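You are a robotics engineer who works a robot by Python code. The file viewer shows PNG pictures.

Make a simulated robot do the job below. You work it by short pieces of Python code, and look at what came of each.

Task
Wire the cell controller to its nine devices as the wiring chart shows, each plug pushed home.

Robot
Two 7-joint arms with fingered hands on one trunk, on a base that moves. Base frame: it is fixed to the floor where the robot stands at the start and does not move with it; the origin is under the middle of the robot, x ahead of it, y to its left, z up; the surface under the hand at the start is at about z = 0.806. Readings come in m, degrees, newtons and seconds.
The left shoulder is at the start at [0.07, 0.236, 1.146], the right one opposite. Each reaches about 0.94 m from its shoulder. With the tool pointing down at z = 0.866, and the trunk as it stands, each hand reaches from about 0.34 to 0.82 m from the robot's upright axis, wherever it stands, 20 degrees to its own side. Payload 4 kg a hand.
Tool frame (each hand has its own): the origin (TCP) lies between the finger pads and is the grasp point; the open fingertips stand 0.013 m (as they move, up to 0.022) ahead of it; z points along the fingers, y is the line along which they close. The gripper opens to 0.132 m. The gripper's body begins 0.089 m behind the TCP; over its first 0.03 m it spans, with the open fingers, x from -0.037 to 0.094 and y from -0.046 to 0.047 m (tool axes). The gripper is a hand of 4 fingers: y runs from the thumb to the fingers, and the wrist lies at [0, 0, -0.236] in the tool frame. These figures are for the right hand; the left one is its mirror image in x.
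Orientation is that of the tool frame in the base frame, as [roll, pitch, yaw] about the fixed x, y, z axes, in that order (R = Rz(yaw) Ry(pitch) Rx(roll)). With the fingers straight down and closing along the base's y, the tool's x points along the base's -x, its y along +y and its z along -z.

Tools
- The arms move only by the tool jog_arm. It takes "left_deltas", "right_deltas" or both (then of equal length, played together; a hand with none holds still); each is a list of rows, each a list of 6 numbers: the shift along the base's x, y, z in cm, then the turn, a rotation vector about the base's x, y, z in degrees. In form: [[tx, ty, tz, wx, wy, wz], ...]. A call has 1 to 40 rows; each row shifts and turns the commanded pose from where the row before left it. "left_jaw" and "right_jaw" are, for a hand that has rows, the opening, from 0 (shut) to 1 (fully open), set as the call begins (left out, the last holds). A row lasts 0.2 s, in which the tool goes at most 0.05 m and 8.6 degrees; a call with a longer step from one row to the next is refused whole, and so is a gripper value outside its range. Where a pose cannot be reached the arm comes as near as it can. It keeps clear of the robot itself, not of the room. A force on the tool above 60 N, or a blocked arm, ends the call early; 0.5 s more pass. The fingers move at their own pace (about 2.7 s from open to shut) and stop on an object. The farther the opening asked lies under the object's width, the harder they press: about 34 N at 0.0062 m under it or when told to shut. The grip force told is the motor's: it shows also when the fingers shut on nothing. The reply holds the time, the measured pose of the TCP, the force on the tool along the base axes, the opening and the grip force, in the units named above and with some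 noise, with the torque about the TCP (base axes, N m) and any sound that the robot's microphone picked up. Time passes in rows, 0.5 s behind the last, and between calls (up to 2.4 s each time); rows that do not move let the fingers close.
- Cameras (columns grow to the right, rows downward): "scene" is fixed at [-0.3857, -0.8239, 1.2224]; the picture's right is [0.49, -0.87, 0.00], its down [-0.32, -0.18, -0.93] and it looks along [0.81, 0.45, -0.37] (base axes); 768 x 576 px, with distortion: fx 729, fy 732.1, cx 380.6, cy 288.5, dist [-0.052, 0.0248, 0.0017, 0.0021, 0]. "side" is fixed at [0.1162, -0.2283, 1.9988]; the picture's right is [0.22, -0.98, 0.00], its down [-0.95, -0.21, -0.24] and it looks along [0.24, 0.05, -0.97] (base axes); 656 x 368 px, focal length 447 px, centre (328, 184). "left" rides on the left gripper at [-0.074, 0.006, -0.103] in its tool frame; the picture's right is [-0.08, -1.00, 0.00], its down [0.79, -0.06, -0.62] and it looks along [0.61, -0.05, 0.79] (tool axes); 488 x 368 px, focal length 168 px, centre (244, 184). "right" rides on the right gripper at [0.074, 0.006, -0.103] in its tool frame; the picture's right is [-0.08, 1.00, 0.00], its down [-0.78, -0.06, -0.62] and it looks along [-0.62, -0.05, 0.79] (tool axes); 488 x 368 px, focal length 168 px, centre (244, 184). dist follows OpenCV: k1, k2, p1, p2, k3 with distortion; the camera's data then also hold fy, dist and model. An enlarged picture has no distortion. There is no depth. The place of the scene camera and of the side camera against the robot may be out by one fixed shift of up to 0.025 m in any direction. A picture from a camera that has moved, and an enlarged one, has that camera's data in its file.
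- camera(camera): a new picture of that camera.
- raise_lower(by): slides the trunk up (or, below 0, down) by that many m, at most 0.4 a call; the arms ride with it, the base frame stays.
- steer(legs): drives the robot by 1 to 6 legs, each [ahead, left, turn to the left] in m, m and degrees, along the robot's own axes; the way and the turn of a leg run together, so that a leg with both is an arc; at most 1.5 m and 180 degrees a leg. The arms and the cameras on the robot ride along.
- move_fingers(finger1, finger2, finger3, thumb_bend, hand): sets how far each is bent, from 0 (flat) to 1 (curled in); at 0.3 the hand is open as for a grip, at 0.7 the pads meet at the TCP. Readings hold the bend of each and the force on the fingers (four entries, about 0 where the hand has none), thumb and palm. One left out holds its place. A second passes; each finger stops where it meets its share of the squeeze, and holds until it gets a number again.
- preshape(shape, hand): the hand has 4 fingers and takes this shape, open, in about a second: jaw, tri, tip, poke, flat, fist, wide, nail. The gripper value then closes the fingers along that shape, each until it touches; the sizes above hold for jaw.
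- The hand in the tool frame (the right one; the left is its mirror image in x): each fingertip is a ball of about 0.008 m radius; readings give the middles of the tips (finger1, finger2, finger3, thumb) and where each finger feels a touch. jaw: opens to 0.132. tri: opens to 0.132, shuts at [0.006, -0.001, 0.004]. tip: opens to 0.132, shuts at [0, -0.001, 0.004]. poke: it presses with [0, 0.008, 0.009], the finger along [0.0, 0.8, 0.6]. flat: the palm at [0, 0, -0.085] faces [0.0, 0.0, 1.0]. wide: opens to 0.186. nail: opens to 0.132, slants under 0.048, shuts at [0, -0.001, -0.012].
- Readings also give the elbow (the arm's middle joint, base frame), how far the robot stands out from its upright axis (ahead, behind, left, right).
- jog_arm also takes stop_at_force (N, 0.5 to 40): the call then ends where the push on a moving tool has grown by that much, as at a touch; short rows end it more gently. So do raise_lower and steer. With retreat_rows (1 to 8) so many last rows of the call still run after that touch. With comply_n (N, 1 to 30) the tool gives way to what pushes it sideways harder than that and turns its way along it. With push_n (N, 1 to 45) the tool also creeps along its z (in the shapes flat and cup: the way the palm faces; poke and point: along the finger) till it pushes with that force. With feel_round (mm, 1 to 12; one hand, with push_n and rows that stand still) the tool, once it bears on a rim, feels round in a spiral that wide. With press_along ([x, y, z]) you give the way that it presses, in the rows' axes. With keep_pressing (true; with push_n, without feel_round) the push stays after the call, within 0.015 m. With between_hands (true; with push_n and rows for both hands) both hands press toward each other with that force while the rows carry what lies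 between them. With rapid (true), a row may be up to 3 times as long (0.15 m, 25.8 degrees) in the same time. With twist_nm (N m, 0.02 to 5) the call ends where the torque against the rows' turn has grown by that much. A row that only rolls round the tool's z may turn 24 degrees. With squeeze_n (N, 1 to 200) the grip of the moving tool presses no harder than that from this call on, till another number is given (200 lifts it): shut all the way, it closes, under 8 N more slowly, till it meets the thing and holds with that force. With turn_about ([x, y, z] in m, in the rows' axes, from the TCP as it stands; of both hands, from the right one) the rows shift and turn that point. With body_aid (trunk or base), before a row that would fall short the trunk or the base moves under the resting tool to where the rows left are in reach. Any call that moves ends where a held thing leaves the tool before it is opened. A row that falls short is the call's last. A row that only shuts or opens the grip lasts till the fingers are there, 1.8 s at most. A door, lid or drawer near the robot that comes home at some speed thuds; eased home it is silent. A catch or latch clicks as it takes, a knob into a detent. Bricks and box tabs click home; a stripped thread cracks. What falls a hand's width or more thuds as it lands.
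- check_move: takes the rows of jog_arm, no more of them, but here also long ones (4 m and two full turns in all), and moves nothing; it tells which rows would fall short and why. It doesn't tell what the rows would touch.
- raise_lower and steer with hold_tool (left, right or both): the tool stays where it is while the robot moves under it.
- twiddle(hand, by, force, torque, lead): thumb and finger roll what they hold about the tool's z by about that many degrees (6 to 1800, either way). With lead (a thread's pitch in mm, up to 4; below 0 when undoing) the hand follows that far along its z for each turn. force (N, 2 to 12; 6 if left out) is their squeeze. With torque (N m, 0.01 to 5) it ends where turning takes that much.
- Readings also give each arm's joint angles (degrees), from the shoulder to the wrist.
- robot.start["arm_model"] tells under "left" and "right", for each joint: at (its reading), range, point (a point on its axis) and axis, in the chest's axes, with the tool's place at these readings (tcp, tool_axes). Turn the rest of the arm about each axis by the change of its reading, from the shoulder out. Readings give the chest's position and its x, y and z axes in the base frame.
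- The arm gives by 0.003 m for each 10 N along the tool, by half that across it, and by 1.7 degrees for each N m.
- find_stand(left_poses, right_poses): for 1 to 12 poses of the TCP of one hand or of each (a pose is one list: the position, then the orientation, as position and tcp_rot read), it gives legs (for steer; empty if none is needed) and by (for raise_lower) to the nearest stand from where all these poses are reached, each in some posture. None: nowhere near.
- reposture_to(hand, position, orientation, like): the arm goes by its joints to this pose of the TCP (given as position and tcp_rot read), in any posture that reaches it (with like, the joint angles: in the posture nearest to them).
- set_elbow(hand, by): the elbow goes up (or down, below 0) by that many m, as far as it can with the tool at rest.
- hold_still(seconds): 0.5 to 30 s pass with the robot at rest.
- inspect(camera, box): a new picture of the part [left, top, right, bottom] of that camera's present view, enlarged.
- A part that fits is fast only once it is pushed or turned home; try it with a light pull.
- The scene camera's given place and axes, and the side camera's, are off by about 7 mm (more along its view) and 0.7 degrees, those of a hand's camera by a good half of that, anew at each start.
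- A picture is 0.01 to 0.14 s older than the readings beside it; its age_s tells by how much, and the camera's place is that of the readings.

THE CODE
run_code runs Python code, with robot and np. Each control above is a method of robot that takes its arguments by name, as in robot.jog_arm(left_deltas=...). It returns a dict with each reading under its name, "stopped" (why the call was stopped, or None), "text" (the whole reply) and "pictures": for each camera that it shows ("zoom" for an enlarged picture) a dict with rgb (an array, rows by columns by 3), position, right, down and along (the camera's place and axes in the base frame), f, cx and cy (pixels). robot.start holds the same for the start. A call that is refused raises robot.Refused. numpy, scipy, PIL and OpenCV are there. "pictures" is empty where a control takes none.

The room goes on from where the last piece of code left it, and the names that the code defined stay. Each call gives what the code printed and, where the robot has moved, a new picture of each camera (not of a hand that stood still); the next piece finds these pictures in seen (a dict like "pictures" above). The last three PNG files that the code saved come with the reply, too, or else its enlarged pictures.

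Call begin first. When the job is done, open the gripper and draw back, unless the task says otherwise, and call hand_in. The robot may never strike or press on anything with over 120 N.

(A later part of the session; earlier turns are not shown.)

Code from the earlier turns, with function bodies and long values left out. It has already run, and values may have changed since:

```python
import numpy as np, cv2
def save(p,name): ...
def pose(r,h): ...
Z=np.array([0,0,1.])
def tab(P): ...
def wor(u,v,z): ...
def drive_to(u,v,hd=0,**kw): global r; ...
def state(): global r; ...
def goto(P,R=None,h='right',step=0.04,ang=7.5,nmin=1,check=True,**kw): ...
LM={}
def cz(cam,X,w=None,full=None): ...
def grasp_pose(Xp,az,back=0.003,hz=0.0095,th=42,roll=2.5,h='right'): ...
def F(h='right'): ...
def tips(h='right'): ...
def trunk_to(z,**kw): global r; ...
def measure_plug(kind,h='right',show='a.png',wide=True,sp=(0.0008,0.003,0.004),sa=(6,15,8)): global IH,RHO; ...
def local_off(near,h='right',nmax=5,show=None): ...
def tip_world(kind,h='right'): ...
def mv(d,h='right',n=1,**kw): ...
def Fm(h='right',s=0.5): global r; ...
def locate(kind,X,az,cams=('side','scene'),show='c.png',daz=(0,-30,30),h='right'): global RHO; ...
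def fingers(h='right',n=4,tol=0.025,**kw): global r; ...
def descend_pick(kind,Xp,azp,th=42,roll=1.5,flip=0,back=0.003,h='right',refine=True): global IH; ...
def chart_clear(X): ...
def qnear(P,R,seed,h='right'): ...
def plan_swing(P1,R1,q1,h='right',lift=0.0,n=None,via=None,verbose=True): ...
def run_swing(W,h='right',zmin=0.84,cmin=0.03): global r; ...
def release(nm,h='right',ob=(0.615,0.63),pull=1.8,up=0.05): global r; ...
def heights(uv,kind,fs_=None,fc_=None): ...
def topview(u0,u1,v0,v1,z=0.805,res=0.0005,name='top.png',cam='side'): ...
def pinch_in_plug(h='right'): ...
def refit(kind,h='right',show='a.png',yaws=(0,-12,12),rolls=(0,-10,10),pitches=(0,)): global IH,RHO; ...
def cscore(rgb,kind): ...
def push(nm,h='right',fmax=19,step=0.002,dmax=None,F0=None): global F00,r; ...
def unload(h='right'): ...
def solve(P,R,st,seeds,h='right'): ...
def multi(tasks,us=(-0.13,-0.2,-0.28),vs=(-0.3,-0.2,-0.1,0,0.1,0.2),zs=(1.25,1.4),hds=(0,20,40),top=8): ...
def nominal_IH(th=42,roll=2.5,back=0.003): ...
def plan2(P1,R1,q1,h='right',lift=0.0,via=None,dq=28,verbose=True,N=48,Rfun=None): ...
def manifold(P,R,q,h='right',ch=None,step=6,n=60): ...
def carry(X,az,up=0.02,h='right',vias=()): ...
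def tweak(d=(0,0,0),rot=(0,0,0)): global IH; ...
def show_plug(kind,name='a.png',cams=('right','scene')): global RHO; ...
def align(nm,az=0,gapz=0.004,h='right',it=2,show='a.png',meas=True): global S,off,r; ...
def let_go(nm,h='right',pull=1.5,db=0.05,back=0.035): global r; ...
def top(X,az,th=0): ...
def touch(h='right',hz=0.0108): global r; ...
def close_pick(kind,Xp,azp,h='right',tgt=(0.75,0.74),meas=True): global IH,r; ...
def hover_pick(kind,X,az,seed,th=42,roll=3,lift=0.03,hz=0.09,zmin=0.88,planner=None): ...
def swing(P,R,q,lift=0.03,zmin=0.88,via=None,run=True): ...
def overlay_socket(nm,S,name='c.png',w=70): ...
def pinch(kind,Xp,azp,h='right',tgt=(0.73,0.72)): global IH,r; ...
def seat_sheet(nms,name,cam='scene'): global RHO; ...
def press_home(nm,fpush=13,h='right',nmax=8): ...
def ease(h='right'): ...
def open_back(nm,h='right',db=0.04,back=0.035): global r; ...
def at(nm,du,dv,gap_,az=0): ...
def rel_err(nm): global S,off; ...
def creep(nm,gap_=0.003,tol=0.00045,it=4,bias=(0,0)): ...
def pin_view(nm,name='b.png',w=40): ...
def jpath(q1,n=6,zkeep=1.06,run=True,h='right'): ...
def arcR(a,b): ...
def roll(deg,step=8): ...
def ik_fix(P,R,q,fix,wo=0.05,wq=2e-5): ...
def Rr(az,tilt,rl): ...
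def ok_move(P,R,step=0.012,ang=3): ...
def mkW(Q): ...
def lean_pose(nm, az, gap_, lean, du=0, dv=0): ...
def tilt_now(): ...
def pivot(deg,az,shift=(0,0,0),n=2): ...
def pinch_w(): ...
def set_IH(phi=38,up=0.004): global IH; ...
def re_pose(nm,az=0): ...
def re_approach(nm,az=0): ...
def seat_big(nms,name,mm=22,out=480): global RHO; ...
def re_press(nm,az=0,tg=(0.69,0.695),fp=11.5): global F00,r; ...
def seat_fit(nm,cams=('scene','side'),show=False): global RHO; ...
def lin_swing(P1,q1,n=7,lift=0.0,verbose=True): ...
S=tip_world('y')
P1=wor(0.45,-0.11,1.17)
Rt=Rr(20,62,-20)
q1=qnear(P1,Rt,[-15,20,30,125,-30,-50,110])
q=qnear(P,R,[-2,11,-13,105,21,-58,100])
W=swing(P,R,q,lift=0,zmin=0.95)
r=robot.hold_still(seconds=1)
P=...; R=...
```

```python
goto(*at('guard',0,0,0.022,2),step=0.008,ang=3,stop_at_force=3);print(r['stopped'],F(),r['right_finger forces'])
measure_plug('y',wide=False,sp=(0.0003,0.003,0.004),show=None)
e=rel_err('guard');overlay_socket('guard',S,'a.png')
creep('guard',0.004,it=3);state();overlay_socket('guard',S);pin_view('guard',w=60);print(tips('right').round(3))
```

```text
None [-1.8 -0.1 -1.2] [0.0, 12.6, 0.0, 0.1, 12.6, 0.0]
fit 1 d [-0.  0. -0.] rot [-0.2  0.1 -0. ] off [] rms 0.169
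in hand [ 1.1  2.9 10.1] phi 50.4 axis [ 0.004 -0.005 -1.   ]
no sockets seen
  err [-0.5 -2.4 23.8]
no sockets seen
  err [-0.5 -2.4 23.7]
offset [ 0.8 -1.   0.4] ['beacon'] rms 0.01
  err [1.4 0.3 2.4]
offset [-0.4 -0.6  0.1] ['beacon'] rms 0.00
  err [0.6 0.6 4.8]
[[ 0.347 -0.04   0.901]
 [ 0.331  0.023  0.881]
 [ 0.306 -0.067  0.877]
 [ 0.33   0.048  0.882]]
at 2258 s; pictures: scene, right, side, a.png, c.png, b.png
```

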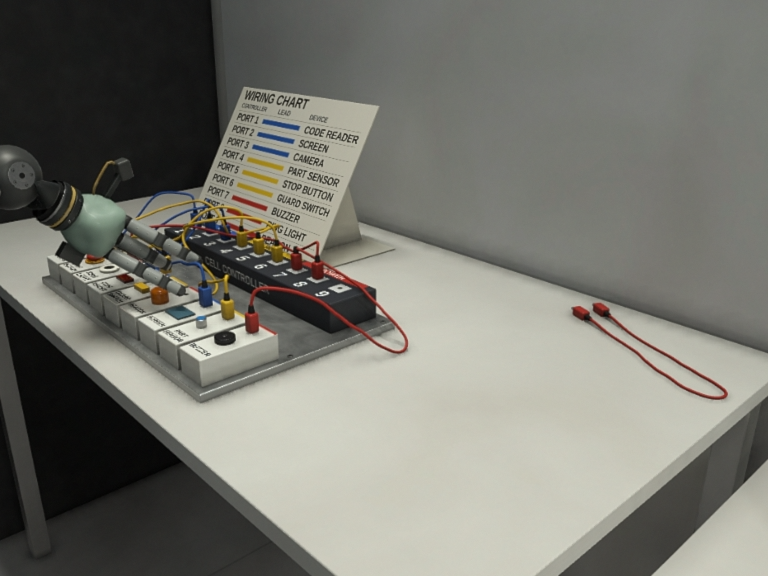

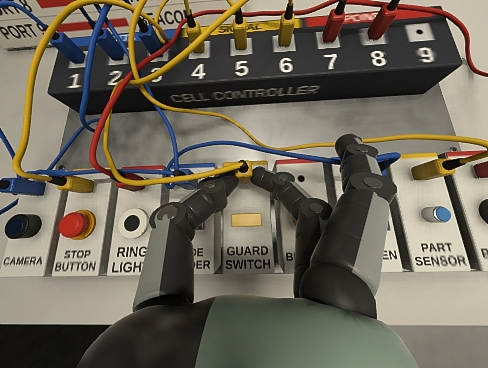

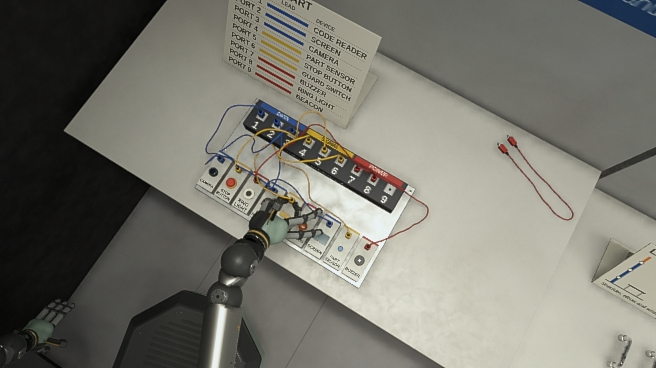

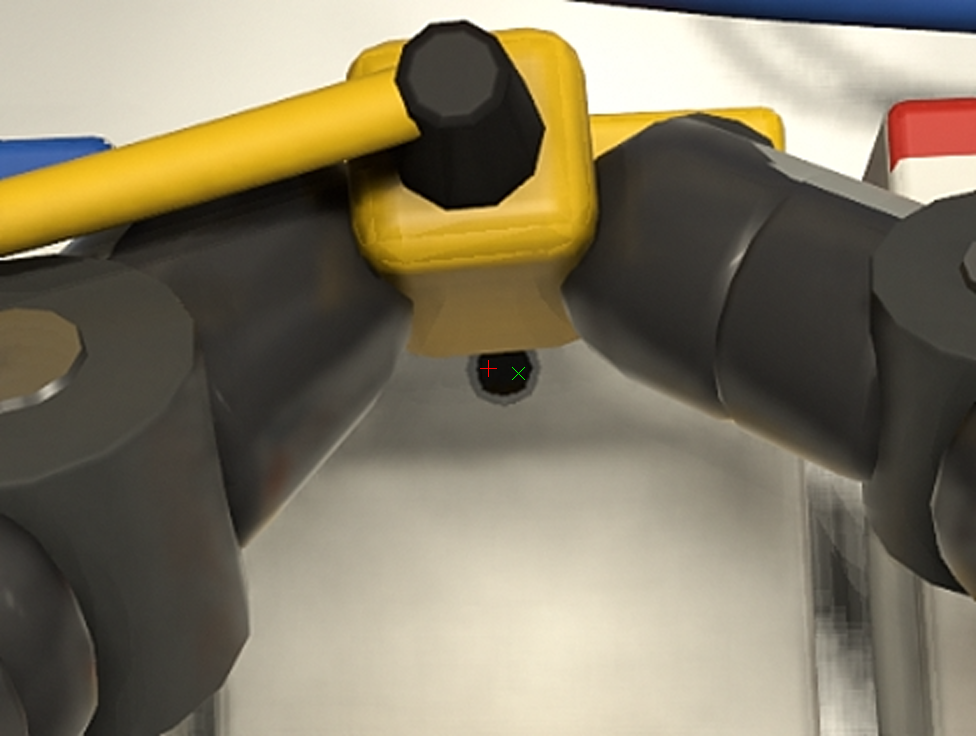

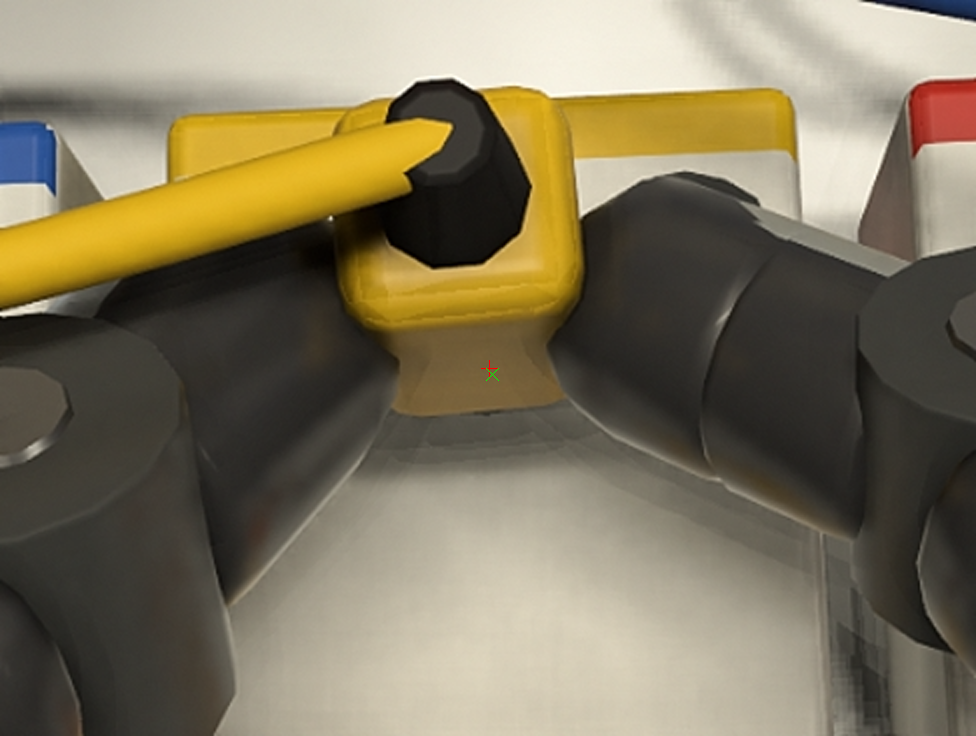

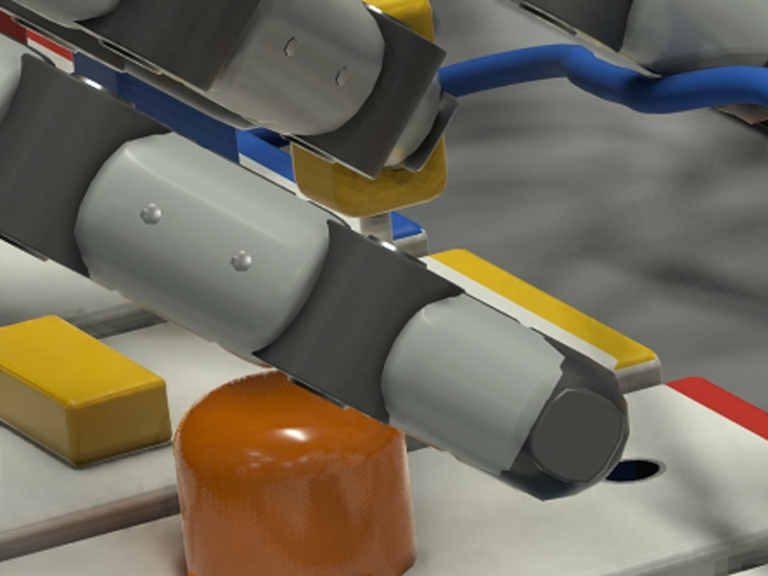

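```python
F00=Fm()
mv(wor(0,0.0003,-0.002)-wor(0,0,0))
for i in range(7):
    mv(-0.0013*Z,stop_at_force=4);f_=Fm()-F00
    d=-(tab(tip_world('y')-S)[2])*1000;print('d %.1f'%d,f_.round(1),r['right_finger forces'],tips('right')[2].round(3))
    if d>2.8 or f_[2]>3.3: break
if d>1.2:
    for i in range(3):
        pivot(3.5,2);f_=Fm()-F00
        print('tilt %.1f'%tilt_now(),f_.round(1),(tab(pinch_w()-LM['guard'])*1000).round(1),r['right_finger forces'])
        if np.abs(f_).max()>7: break
    measure_plug('y',wide=True);print((tab(tip_world('y')-S)*1000).round(1),tips('right').round(3))
save(cz('scene',LM['guard']+0.01*Z,128),'b.png')
```

```text
d -0.8 [-0.5  0.1  0.2] [0.0, 12.7, 0.0, 0.0, 12.6, 0.0] [ 0.306 -0.066  0.874]
d -1.2 [-0.2  0.2  0. ] [0.0, 12.6, 0.0, 0.0, 12.6, 0.0] [ 0.306 -0.067  0.874]
d 1.6 [0.1 0.1 0.2] [0.0, 12.7, 0.1, 0.0, 12.5, 0.0] [ 0.305 -0.067  0.871]
d 2.8 [ 0.5 -0.1  1.3] [0.0, 13.1, 0.0, 0.0, 12.6, 0.1] [ 0.305 -0.067  0.87 ]
d 2.7 [-0.3 -0.3  2.7] [0.0, 13.4, 0.0, 0.0, 12.7, 0.0] [ 0.306 -0.066  0.87 ]
d 4.6 [-0.2 -0.5  3.5] [0.1, 13.4, 0.0, 0.0, 12.8, 0.0] [ 0.304 -0.066  0.868]
tilt 47.2 [ 0.6 -0.4  1.6] [-6.6  1.2 25.4] [0.1, 13.5, 0.0, 0.0, 12.5, 0.1]
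tilt 43.7 [ 1.  -0.1  2.7] [-7.2  1.2 25.1] [0.0, 13.4, 0.0, 0.1, 12.7, 0.0]
tilt 40.2 [ 1.2 -0.4  2.8] [-6.4  1.2 25.1] [0.1, 13.4, 0.1, 0.0, 12.6, 0.1]
fit 1 d [-1.2  0.1 -0.8] rot [-0.1 12.1  0.3] off [] rms 0.177
in hand [ 2.6  3.  10. ] phi 38.3 axis [ 0.034 -0.009 -0.999]
[ 0.7  0.4 -4. ] [[ 0.35  -0.039  0.89 ]
 [ 0.331  0.024  0.874]
 [ 0.306 -0.066  0.874]
 [ 0.33   0.049  0.874]]
at 2269 s; pictures: scene, right, side, a.png, b.png
```

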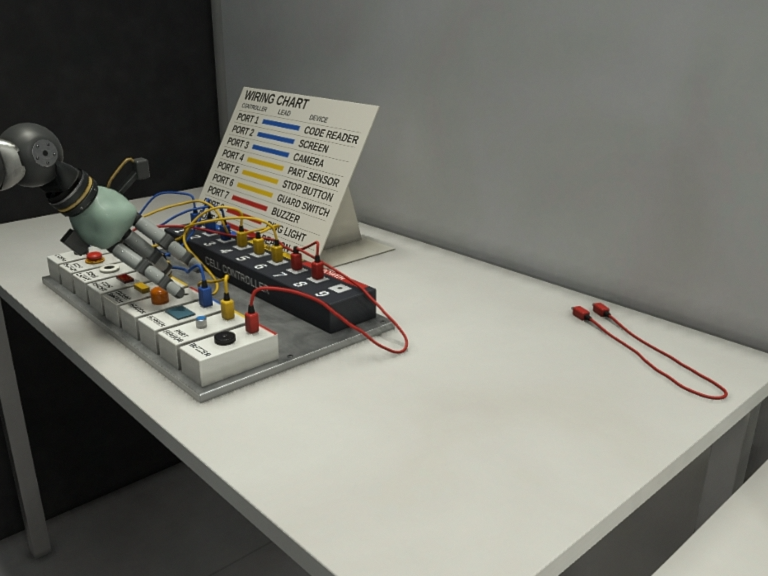

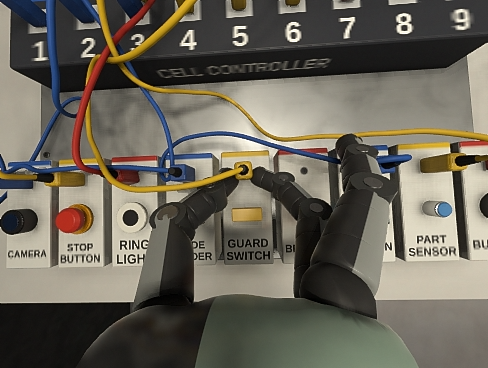

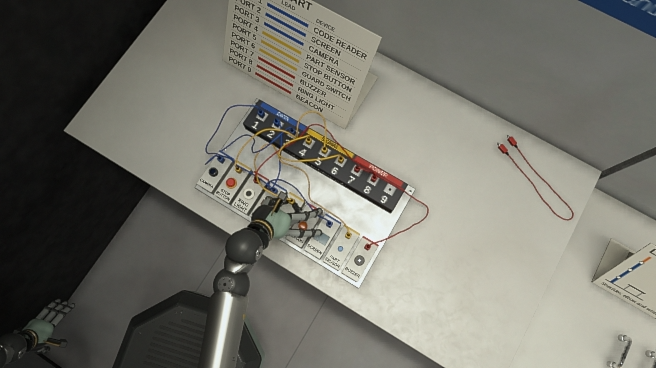

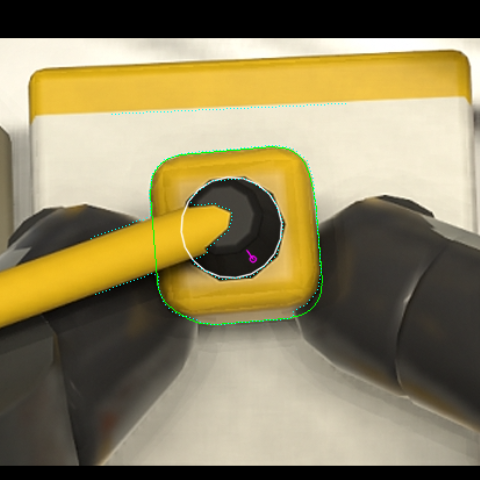

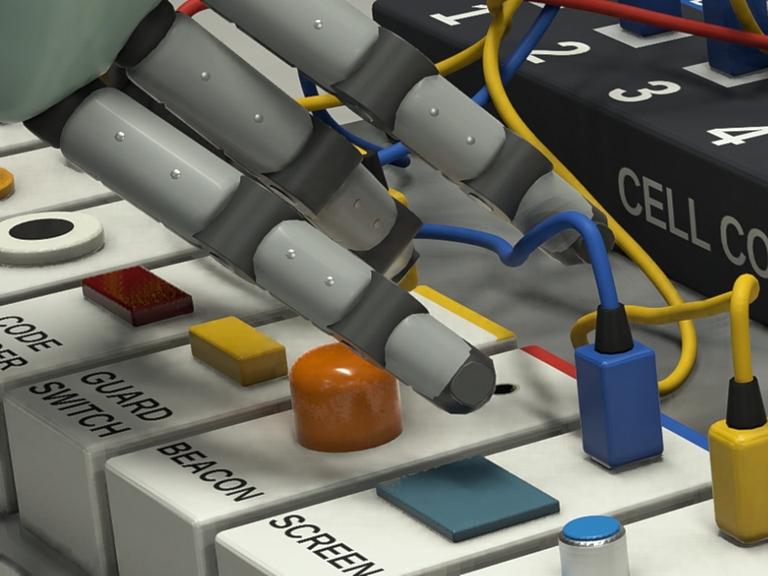

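```python
mv(wor(0.0007,-0.0002,0)-wor(0,0,0))
ok=push('guard',fmax=17,F0=F00)
if ok: press_home('guard',12.5);mv(0.0045*Z,n=2);print((Fm()-F00).round(1))
save(cz('scene',LM['guard']+0.01*Z,128),'b.png');save(cz('right',LM['guard']+0.02*Z,110),'a.png')
```

```text
d 6.2 [1.1 0.  3.1] [0.0, 13.3, 0.0, 0.0, 13.0, 0.0] gap 8.7
  d 8.2 [ 1.  -0.7  4.9] [0.0, 13.6, 0.0, 0.1, 12.8, 0.1] gap 8.7
  d 8.7 [ 0.3 -0.5  7.4] [0.0, 13.8, 0.0, 0.0, 13.3, 0.1] gap 8.7
  d 9.1 [ 0.  -0.2  9. ] [0.0, 14.1, 0.0, 0.1, 13.6, 0.0] gap 8.7
  d 10.6 [-0.6 -0.8 10.5] [0.0, 15.0, 0.0, 0.0, 13.6, 0.1] gap 8.7
  d 10.6 [-0.4 -0.2 11.5] [0.0, 15.0, 0.0, 0.0, 14.3, 0.0] gap 8.8
>> heard: snap
  d 14.2 [0.3 0.  9.2] [0.0, 14.9, 0.0, 0.1, 14.3, 0.1] gap 8.8
SNAP
  press [-0.1 -0.1  9.4] z 18.2 [0.0, 14.9, 0.1, 0.0, 14.2, 0.0]
  press [ 0.3  0.1 11. ] z 17.6 [0.1, 15.1, 0.0, 0.0, 14.3, 0.1]
  press [-0.1 -0.5 12.3] z 17.4 [0.0, 15.3, 0.0, 0.0, 14.3, 0.1]
  press [-0.5 -0.8 14.3] z 17.0 [0.1, 15.7, 0.0, 0.0, 14.8, 0.0]
[ 0.8 -1.   7.7]
at 2282 s; pictures: scene, right, side, b.png, a.png
```

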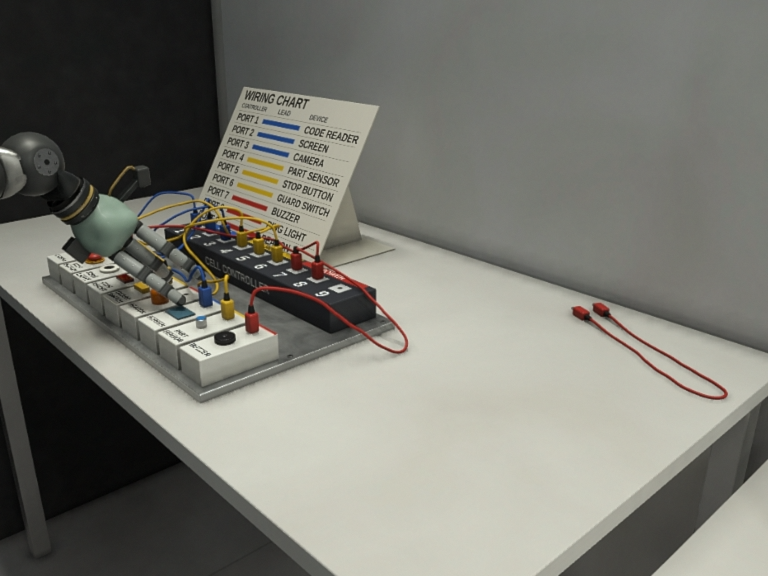

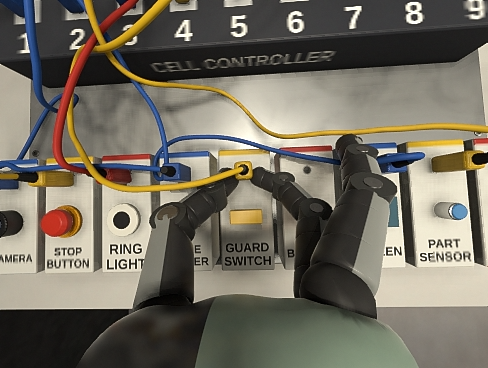

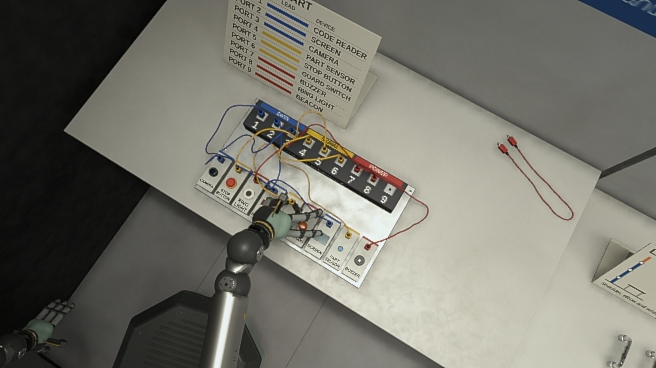

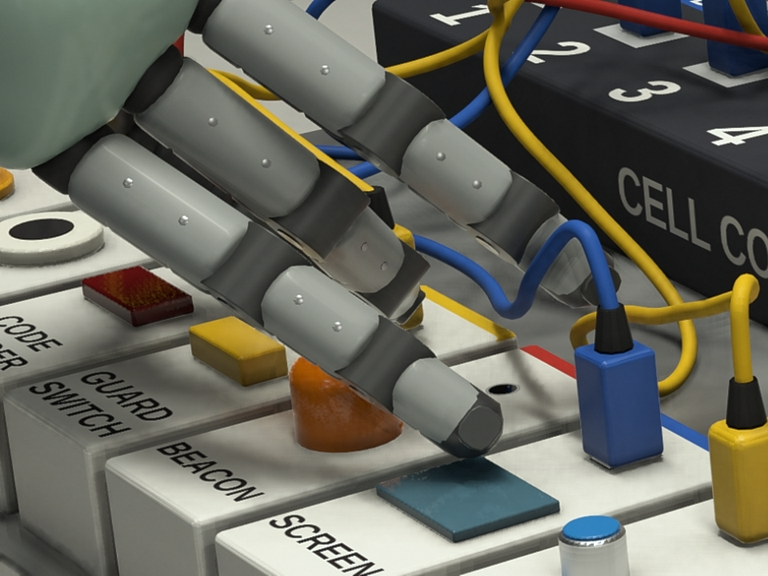

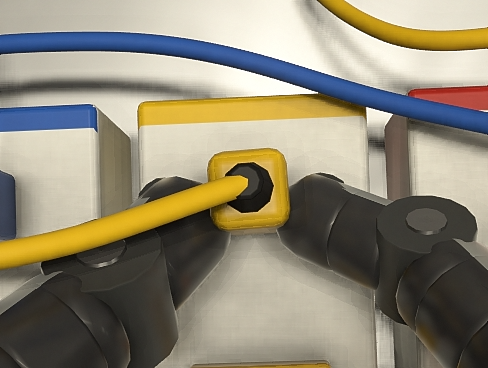

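```python
mv(0.002*Z);print((Fm()-F00).round(1))
open_back('guard',db=0.035)
P,R=pose(r,'right');mv(-0.03*R[:,2]+wor(-0.025,0,0)-wor(0,0,0),n=6,stop_at_force=3);print(r['stopped'],F())
save(cz('scene',LM['guard']+0.04*Z,220),'b.png')
```

```text
[ 0.4 -0.4  6.1]
gap 0.0244 [0.1, 0.0, 0.0, 0.0, 0.0, 0.1] [0.27, 0.62, 0.01, 0.66]
[ 0.3 -0.3  0.3] None
None [ 0.  -1.   0.3]
at 2289 s; pictures: scene, right, side, b.png
```

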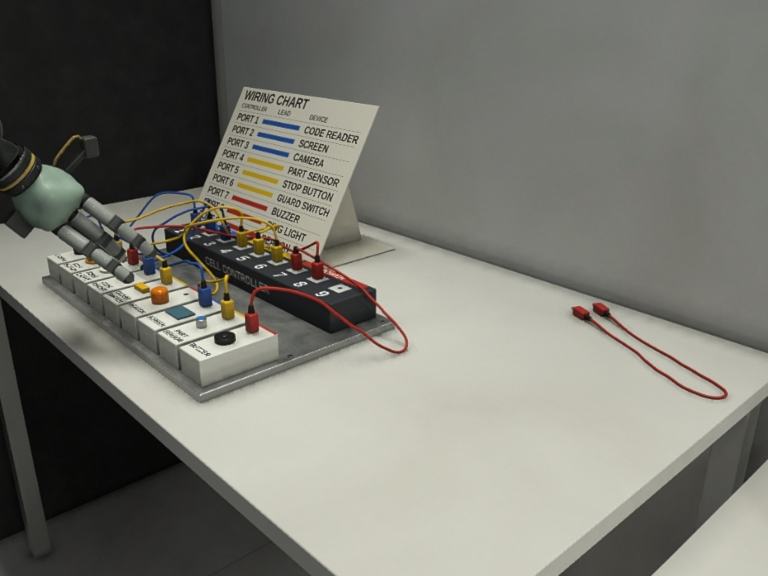

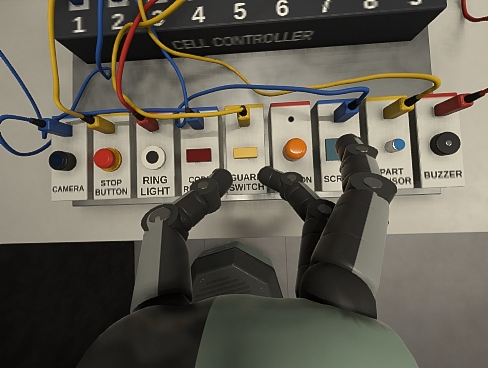

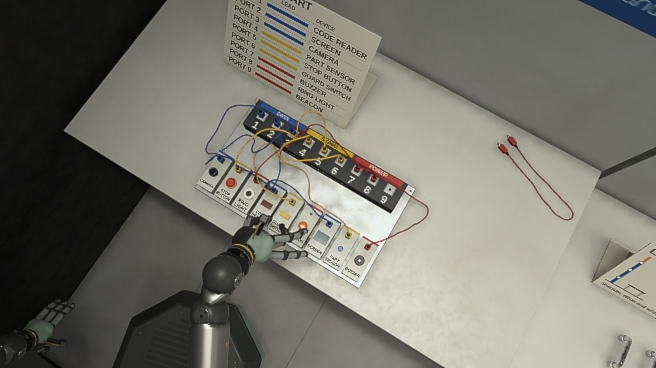

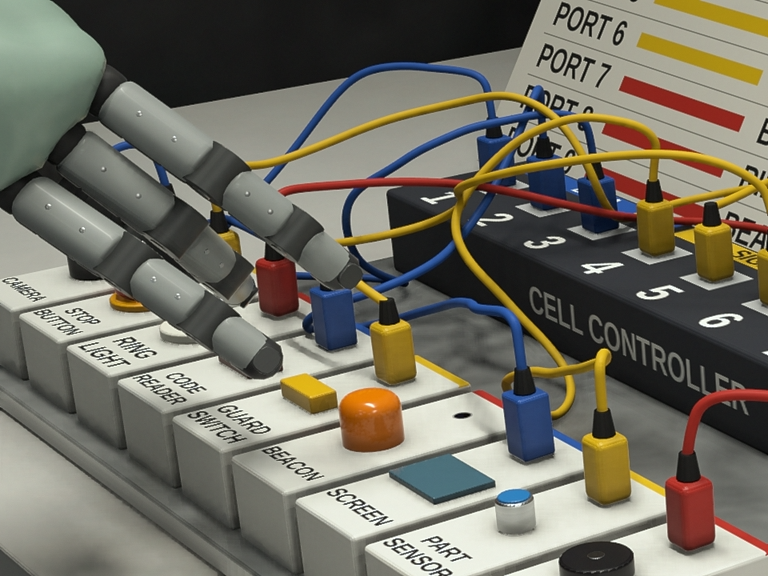

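```python
mv(0.06*Z,n=3)
for nm in ('guard','code','screen','p6'): seat_fit(nm)
fingers(finger3=1.0,finger1=0.2,n=6);fingers(finger2=0.63,thumb_bend=0.645)
drive_to(-0.325,0.05,15)
set_IH(38,up=0.005);off=np.zeros(3)
P,R=re_pose('screen');goto(P-0.05*R[:,2]+0.015*Z,R,step=0.012,stop_at_force=3)
state();o=local_off('screen');print(o,r['right_joint angles'])
if o is not None: off=o
re_approach('screen')
```

```text
guard   n2 dz -0.32 leanU -0.3 leanV 1.6 yaw 6 rms 0.15
code    n2 dz -0.12 leanU 1.9 leanV 1.0 yaw 4 rms 0.19
screen  n2 dz 0.71 leanU -0.6 leanV 2.3 yaw 3 rms 0.16
p6      n2 dz -0.06 leanU 0.6 leanV 1.0 yaw -1 rms 0.16
base [-0.3283  0.0536  0.    ] 14.599999999999998 None
offset [0.1 0.  0. ] ['beacon'] rms 0.00
[ 0.0001 -0.      0.    ] [-3.2, 10.9, -10.4, 105.9, 17.9, -65.6, 100.2]
None [ 0.3 -0.   0.6] [0.0, 0.0, 0.0, 0.1, 0.1, 0.1]
at 2305 s; pictures: scene, right, left, side, a.png, b.png
```

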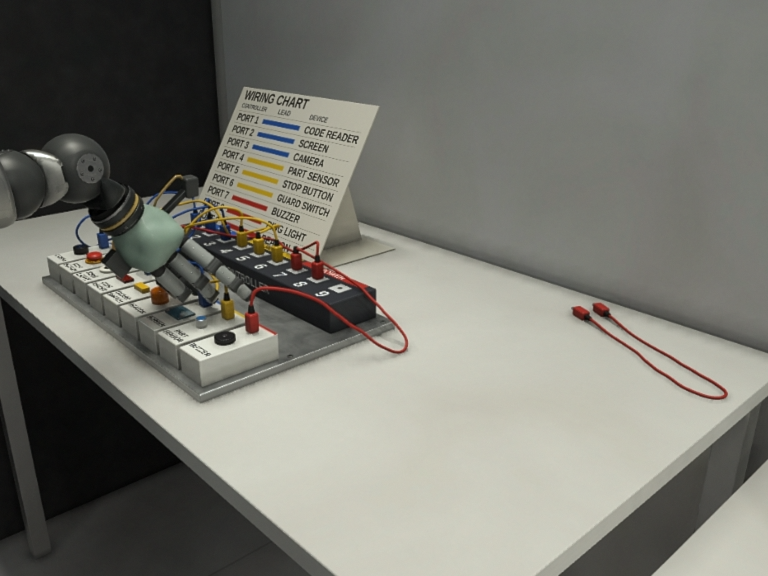

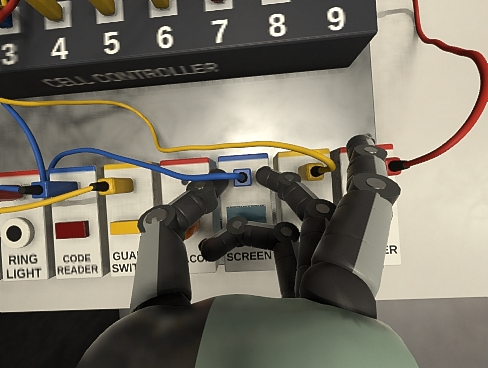

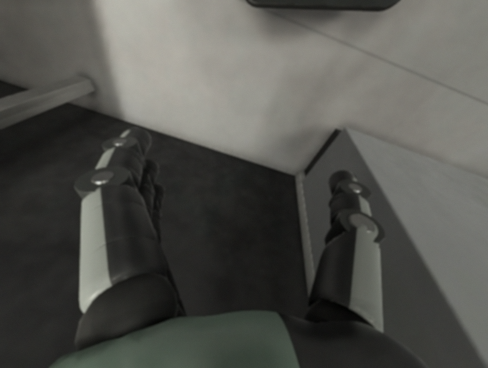

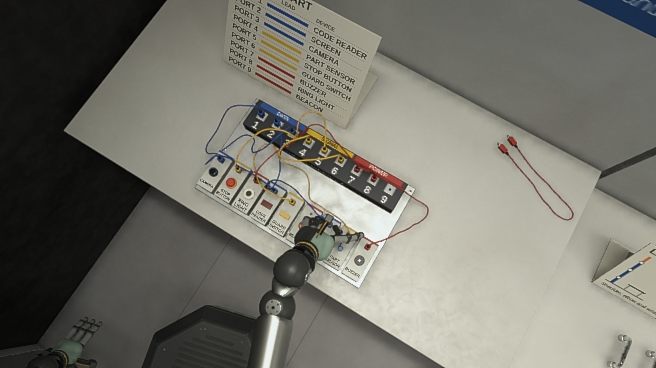

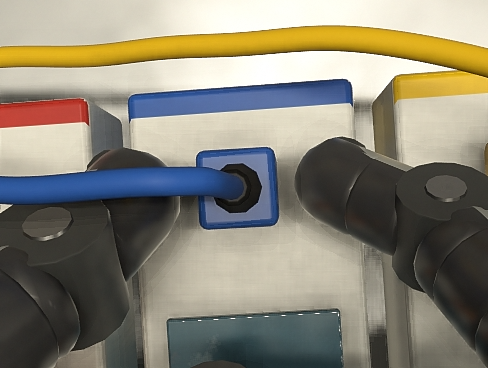

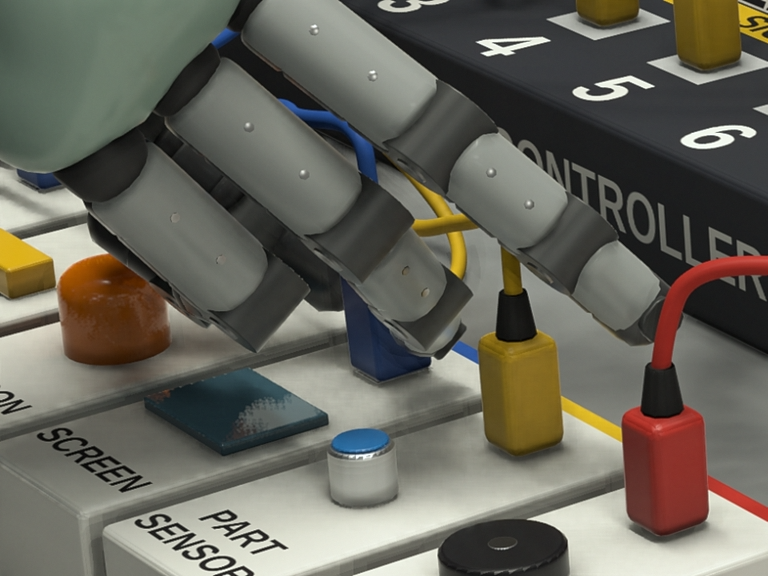

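```python
mv(0.002*Z)
re_press('screen');mv(0.002*Z);print((Fm()-F00).round(1))
open_back('screen',db=0.04)
P,R=pose(r,'right');mv(-0.02*R[:,2]+wor(-0.025,0,0)-wor(0,0,0),n=5,stop_at_force=3);mv(0.10*Z,n=4)
seat_fit('screen');seat_big(['screen','guard','part'],'c.png',out=330)
```

```text
[0.0, 12.6, 0.1, 0.1, 11.6, 0.0] [0.2, 0.65, 1.0, 0.69] [ 0.5 -0.4  0.4]
  press [ 0.2 -0.8  0.1] z 20.0 [0.0, 12.4, 0.0, 0.0, 11.6, 0.0] [0.2, 0.65, 1.0, 0.68]
  press [0.1 0.3 1.4] z 19.8 [0.1, 12.3, 0.0, 0.1, 12.3, 0.0] [0.2, 0.65, 1.0, 0.68]
  press [0.7 0.2 3.7] z 19.5 [0.0, 12.6, 0.0, 0.0, 12.8, 0.1] [0.2, 0.65, 1.0, 0.68]
  press [0.8 0.2 3.8] z 19.5 [0.0, 12.5, 0.1, 0.1, 12.6, 0.0] [0.2, 0.65, 1.0, 0.68]
  press [0.1 0.1 5.4] z 19.3 [0.0, 12.8, 0.0, 0.0, 13.1, 0.0] [0.2, 0.65, 1.0, 0.68]
  press [-0.3  0.2  7.6] z 18.9 [0.0, 13.1, 0.0, 0.0, 13.5, 0.1] [0.2, 0.65, 1.0, 0.68]
  press [-0.2  0.5  8.8] z 18.8 [0.0, 13.4, 0.0, 0.0, 13.6, 0.1] [0.2, 0.65, 1.0, 0.68]
  press [ 0.7 -3.2  3.8] z 12.0 [0.1, 4.7, 0.0, 0.0, 4.1, 0.1] [0.2, 0.67, 1.0, 0.69]
  press [2.8 1.1 1.6] z 12.3 [0.0, 10.9, 0.0, 0.1, 10.8, 0.0] [0.2, 0.65, 1.0, 0.66]
  press [-0.8  0.7  7.7] z 10.3 [0.1, 9.7, 0.0, 0.0, 12.2, 0.1] [0.2, 0.66, 1.0, 0.7]
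[0.1 1.2 2.5]
gap 0.0241 [0.0, 0.0, 0.0, 0.0, 2.3, 0.0] [0.2, 0.62, 1.0, 0.65]
[ 0.8 -0.2  0.1] None
screen  n2 dz -0.24 leanU 1.3 leanV -1.4 yaw 3 rms 0.17
at 2325 s; pictures: scene, right, side, c.png
```

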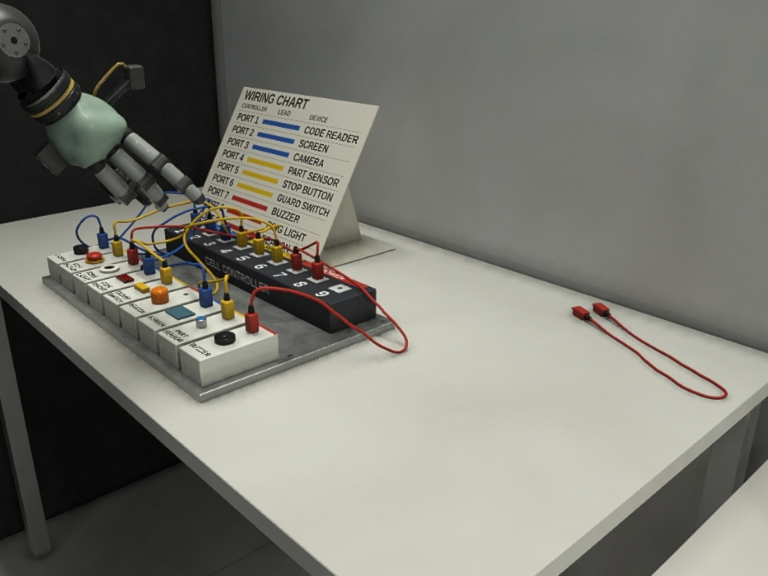

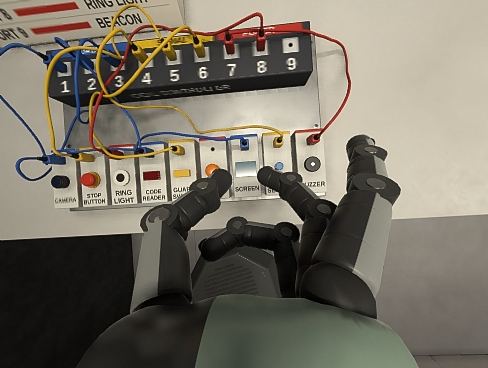

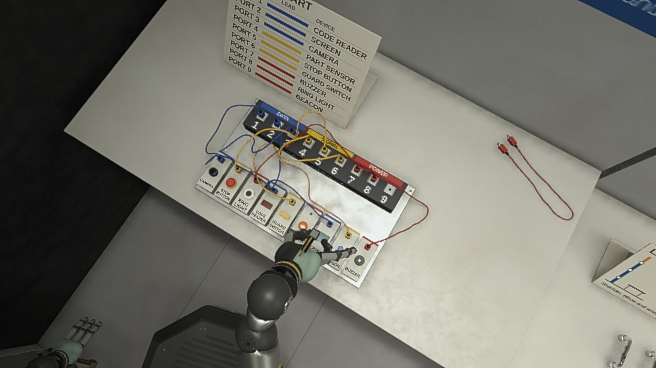

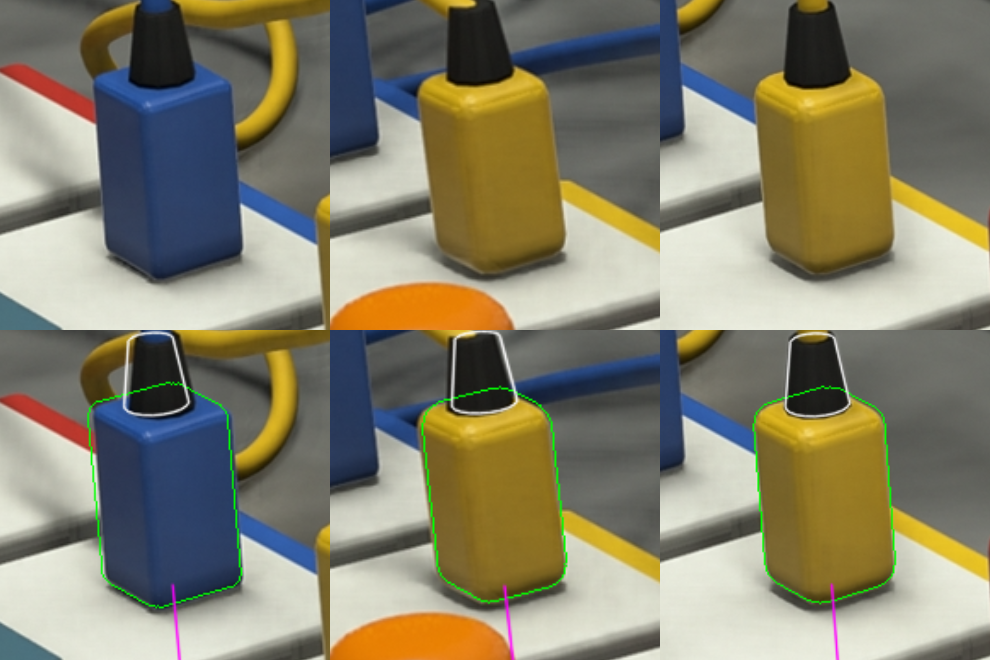

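```python
R1_,aR1=locate('r',wor(0.779,-0.38,0.808),70,show='a.png')
R2_,aR2=locate('r',wor(0.813,-0.393,0.808),68,show='b.png')
Pg,Rg=grasp_pose(R1_,aR1,0.005,0.0105,42,3)
print('wrist',tab(Pg-0.236*Rg[:,2]),'finger1',tab(Pg+Rg@np.array([0.023,0.103,-0.0135])))
sds=[np.array([8,70,-63,43,-3,52,-36.]),np.array([32,84,-54,57,-44,43,-46.]),np.array([23,96,-86,44,16,60,-23.])]
o=multi([(Pg,Rg,sds),(Pg+0.08*Z,Rg,sds)],us=(-0.137,),vs=(-0.33,-0.40),zs=(1.1,1.2,1.3),hds=(40,52,64),top=10)
```

```text
plug r 2 [ 0.7774 -0.3788  0.8078] 69.0 rms 0.199
plug r 2 [ 0.811  -0.3917  0.8079] 63.2 rms 0.187
wrist [ 0.7259 -0.5364  0.9895] finger1 [ 0.6682 -0.3731  0.8144]
47 (-0.137, -0.4, 1.2, 64) [18, 91, -67, 51, 1, 45, -1] [24, 100, -67, 60, -7, 46, -2]
39 (-0.137, -0.4, 1.1, 64) [26, 102, -66, 61, -11, 46, -4] [27, 108, -56, 62, -26, 48, -10]
38 (-0.137, -0.33, 1.2, 64) [-13, 88, -53, 40, 28, 52, 18] [32, 101, -85, 54, 8, 53, 5]
37 (-0.137, -0.33, 1.1, 64) [34, 104, -82, 56, 0, 53, 0] [33, 110, -69, 58, -18, 56, -9]
28 (-0.137, -0.33, 1.2, 52) [60, 73, -84, 31, -40, 49, -39] [76, 78, -87, 37, -56, 42, -46]
27 (-0.137, -0.4, 1.2, 52) [60, 69, -75, 35, -46, 38, -40] [70, 75, -74, 42, -57, 32, -42]
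26 (-0.137, -0.33, 1.1, 40) [89, 58, -107, 29, -51, 49, -39] [102, 58, -115, 30, -58, 50, -39]
25 (-0.137, -0.33, 1.1, 52) [-41, 103, -2, 54, -7, 51, -2] [-20, 106, -12, 56, -21, 54, -8]
25 (-0.137, -0.4, 1.1, 40) [87, 54, -98, 31, -53, 40, -37] [99, 54, -105, 32, -59, 41, -36]
25 (-0.137, -0.4, 1.1, 52) [74, 76, -75, 43, -59, 31, -42] [-31, 110, -1, 60, -18, 48, 0]
at 2325 s; pictures: a.png, b.png
```

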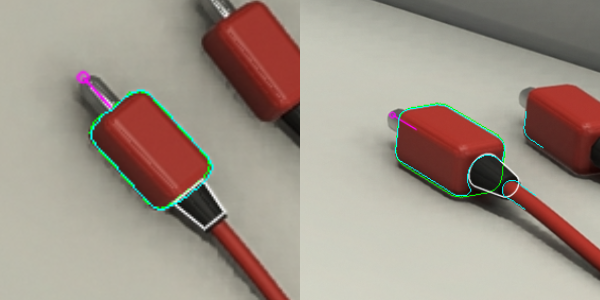

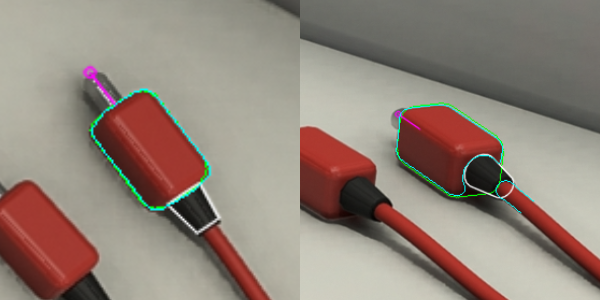

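```python
mv(0.10*Z,n=4)
drive_to(-0.14,-0.33,64);print(tab(r['right_position']),r['right_joint angles'])
b=solve(Pg+0.10*Z,Rg,(-0.14,-0.33,1.2,64),[np.array([25,100,-78,56,0,52,0.])]);print(b)
dzc=r['chest position'][2]-1.2
P1=Pg+(0.10+dzc)*Z;q1=qnear(P1,Rg,b[1]);print(q1.round())
W=lin_swing(P1,q1,n=9)
```

```text
base [-0.139  -0.3334  0.    ] 64.1 None
[0.356  0.0375 1.1066] [6.9, 24.4, -17.3, 128.7, 27.3, -96.9, 101.8]
(43.9086703483859, array([ 29.4318, 103.0913, -80.8906,  54.4578,   5.8617,  53.8339,   4.7674]))
[ 27. 104. -80.  57.   9.  52.   7.]
[  1  41 -20 133  27 -90  91] [ 0.4   -0.013  1.111] z [ 0.56  0.45 -0.7 ] x [0.15 0.78 0.61] zmin 1.024 chart 0.256 dev 0.004
[ -3  60 -25 134  28 -87  81] [ 0.447 -0.059  1.113] z [ 0.69  0.38 -0.62] x [-0.22  0.92  0.33] zmin 1.047 chart 0.254 dev 0.001
[  3  85 -44 134  26 -78  70] [ 0.494 -0.106  1.116] z [ 0.77  0.39 -0.51] x [-0.55  0.81 -0.21] zmin 1.038 chart 0.252 dev 0.011
[ 12 108 -64 131  22 -44  60] [ 0.54  -0.152  1.119] z [ 0.63  0.57 -0.53] x [-0.76  0.33 -0.56] zmin 1.040 chart 0.239 dev 0.015
[ 16 118 -71 115  18  -1  49] [ 0.587 -0.199  1.121] z [ 0.33  0.7  -0.63] x [-0.8  -0.15 -0.58] zmin 1.059 chart 0.237 dev 0.013
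[ 18 117 -73  99  15  22  39] [ 0.634 -0.246  1.124] z [ 0.19  0.71 -0.68] x [-0.7  -0.39 -0.6 ] zmin 1.072 chart 0.175 dev 0.004
[ 20 113 -75  85  13  36  28] [ 0.681 -0.292  1.127] z [ 0.14  0.69 -0.71] x [-0.57 -0.53 -0.63] zmin 1.082 chart 0.119 dev 0.002
[ 23 109 -78  71  11  46  18] [ 0.727 -0.339  1.13 ] z [ 0.15  0.67 -0.73] x [-0.43 -0.62 -0.65] zmin 1.093 chart 0.066 dev 0.002
[ 27 104 -80  57   9  52   7] [ 0.774 -0.386  1.132] z [ 0.2   0.64 -0.74] x [-0.3  -0.68 -0.67] zmin 1.105 chart 0.015 dev 0.002
at 2332 s; pictures: scene, right, left, side
```

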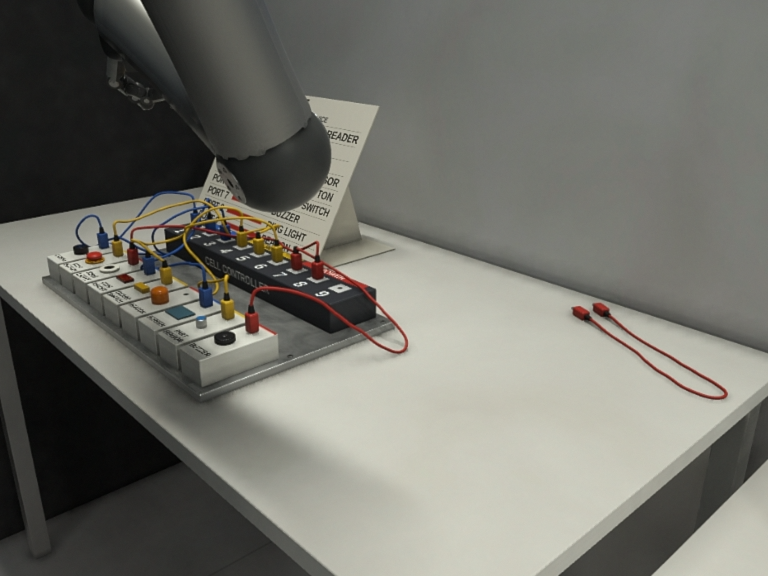

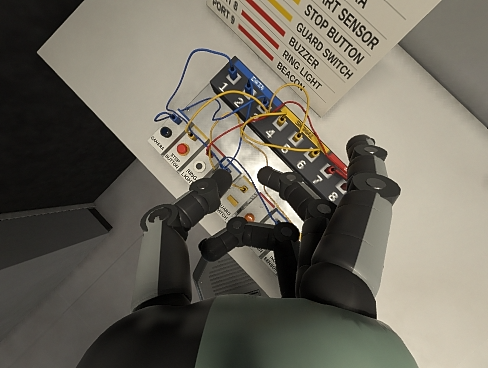

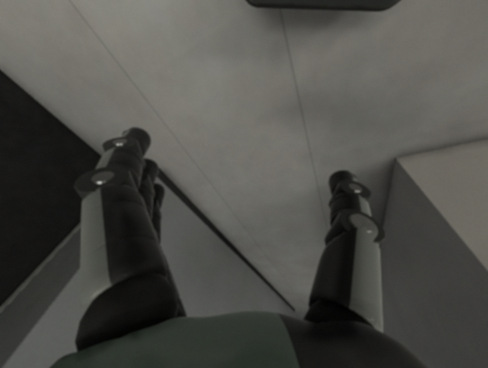

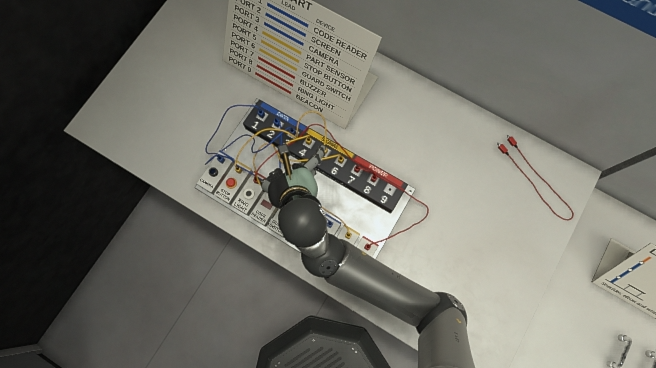

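```python
run_swing(W[:8],zmin=1.0)
fingers(finger1=0,finger3=1.0,finger2=0.61,thumb_bend=0.66)
trunk_to(1.2);print(tab(r['right_position']),r['right_joint angles'])
goto(Pg+0.075*Z,Rg,step=0.012,stop_at_force=3);state();print(r['stopped'],r['right_joint angles'])
R1_,aR1=locate('r',R1_,aR1,cams=('right','scene'),daz=(0,),show='a.png')
R2_,aR2=locate('r',R2_,aR2,cams=('right','scene'),daz=(0,),show=None)
```

```text
swung [23.8, 109.9, -78.3, 71.9, 11.2, 45.7, 17.9] [0.0, 0.0, 0.0, 0.1, 0.0, 0.0]
trunk 1.2021 None
[ 0.7268 -0.3395  0.9117] [24.0, 109.7, -78.5, 71.9, 11.3, 45.5, 17.9]
None [24.9, 101.7, -83.5, 54.7, 16.9, 51.2, 11.3]
plug r 2 [ 0.776  -0.3805  0.8081] 68.2 rms 0.199
plug r 2 [ 0.8092 -0.3932  0.8082] 62.4 rms 0.207
at 2354 s; pictures: scene, right, left, side, a.png
```

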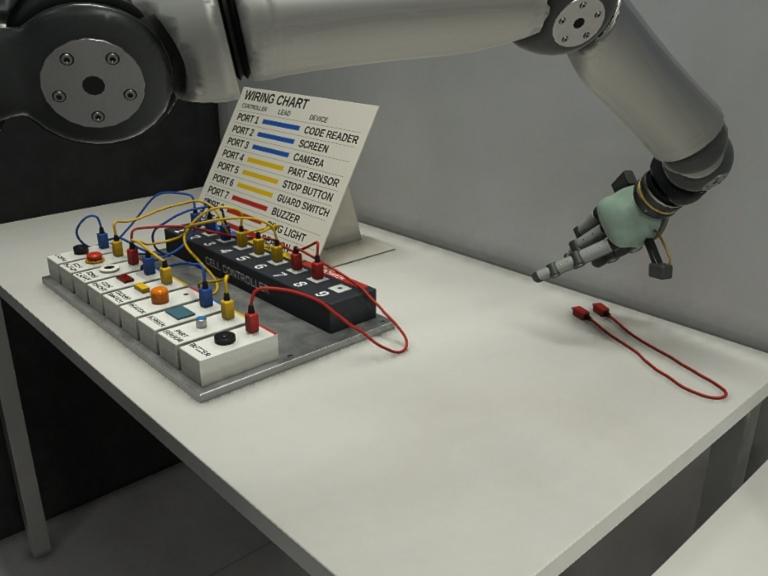

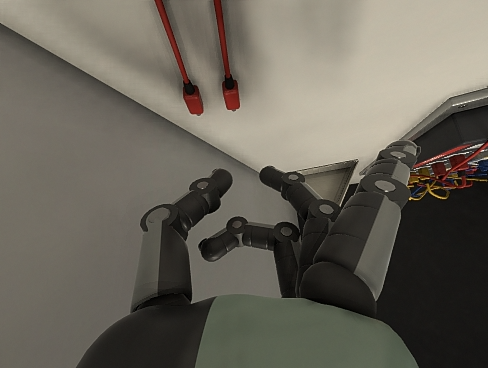

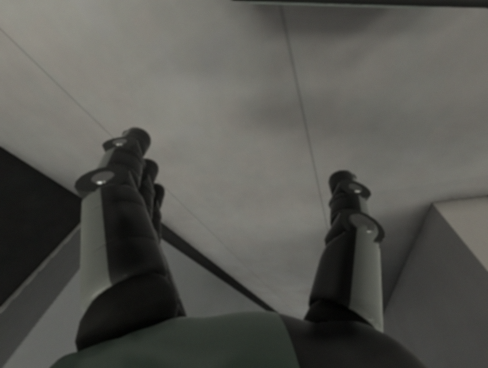

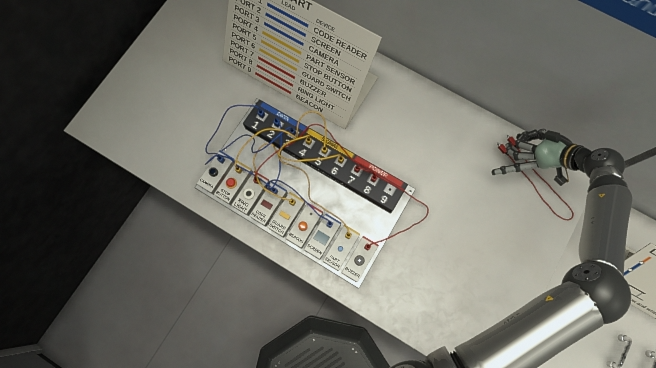

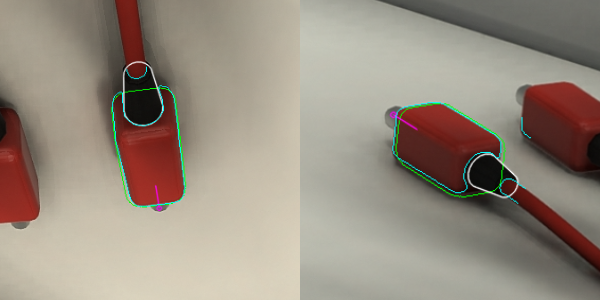

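```python
Xp,azp=descend_pick('r',R1_,aR1,th=42,roll=3,back=0.005)
save(cz('right',Xp,160),'b.png')
```

```text
plug r 1 [ 0.7754 -0.3801  0.8079] 67.5 rms 0.16
hand cam shift [-0.6  0.4 -0.2]
down [ 0.6  0.8 -0.5] [0.0, 0.0, 0.1, 0.0, 0.1, 0.1] [0.8202 0.8179 0.8678 0.8169]
at 2358 s; pictures: scene, right, side, a.png, b.png
```

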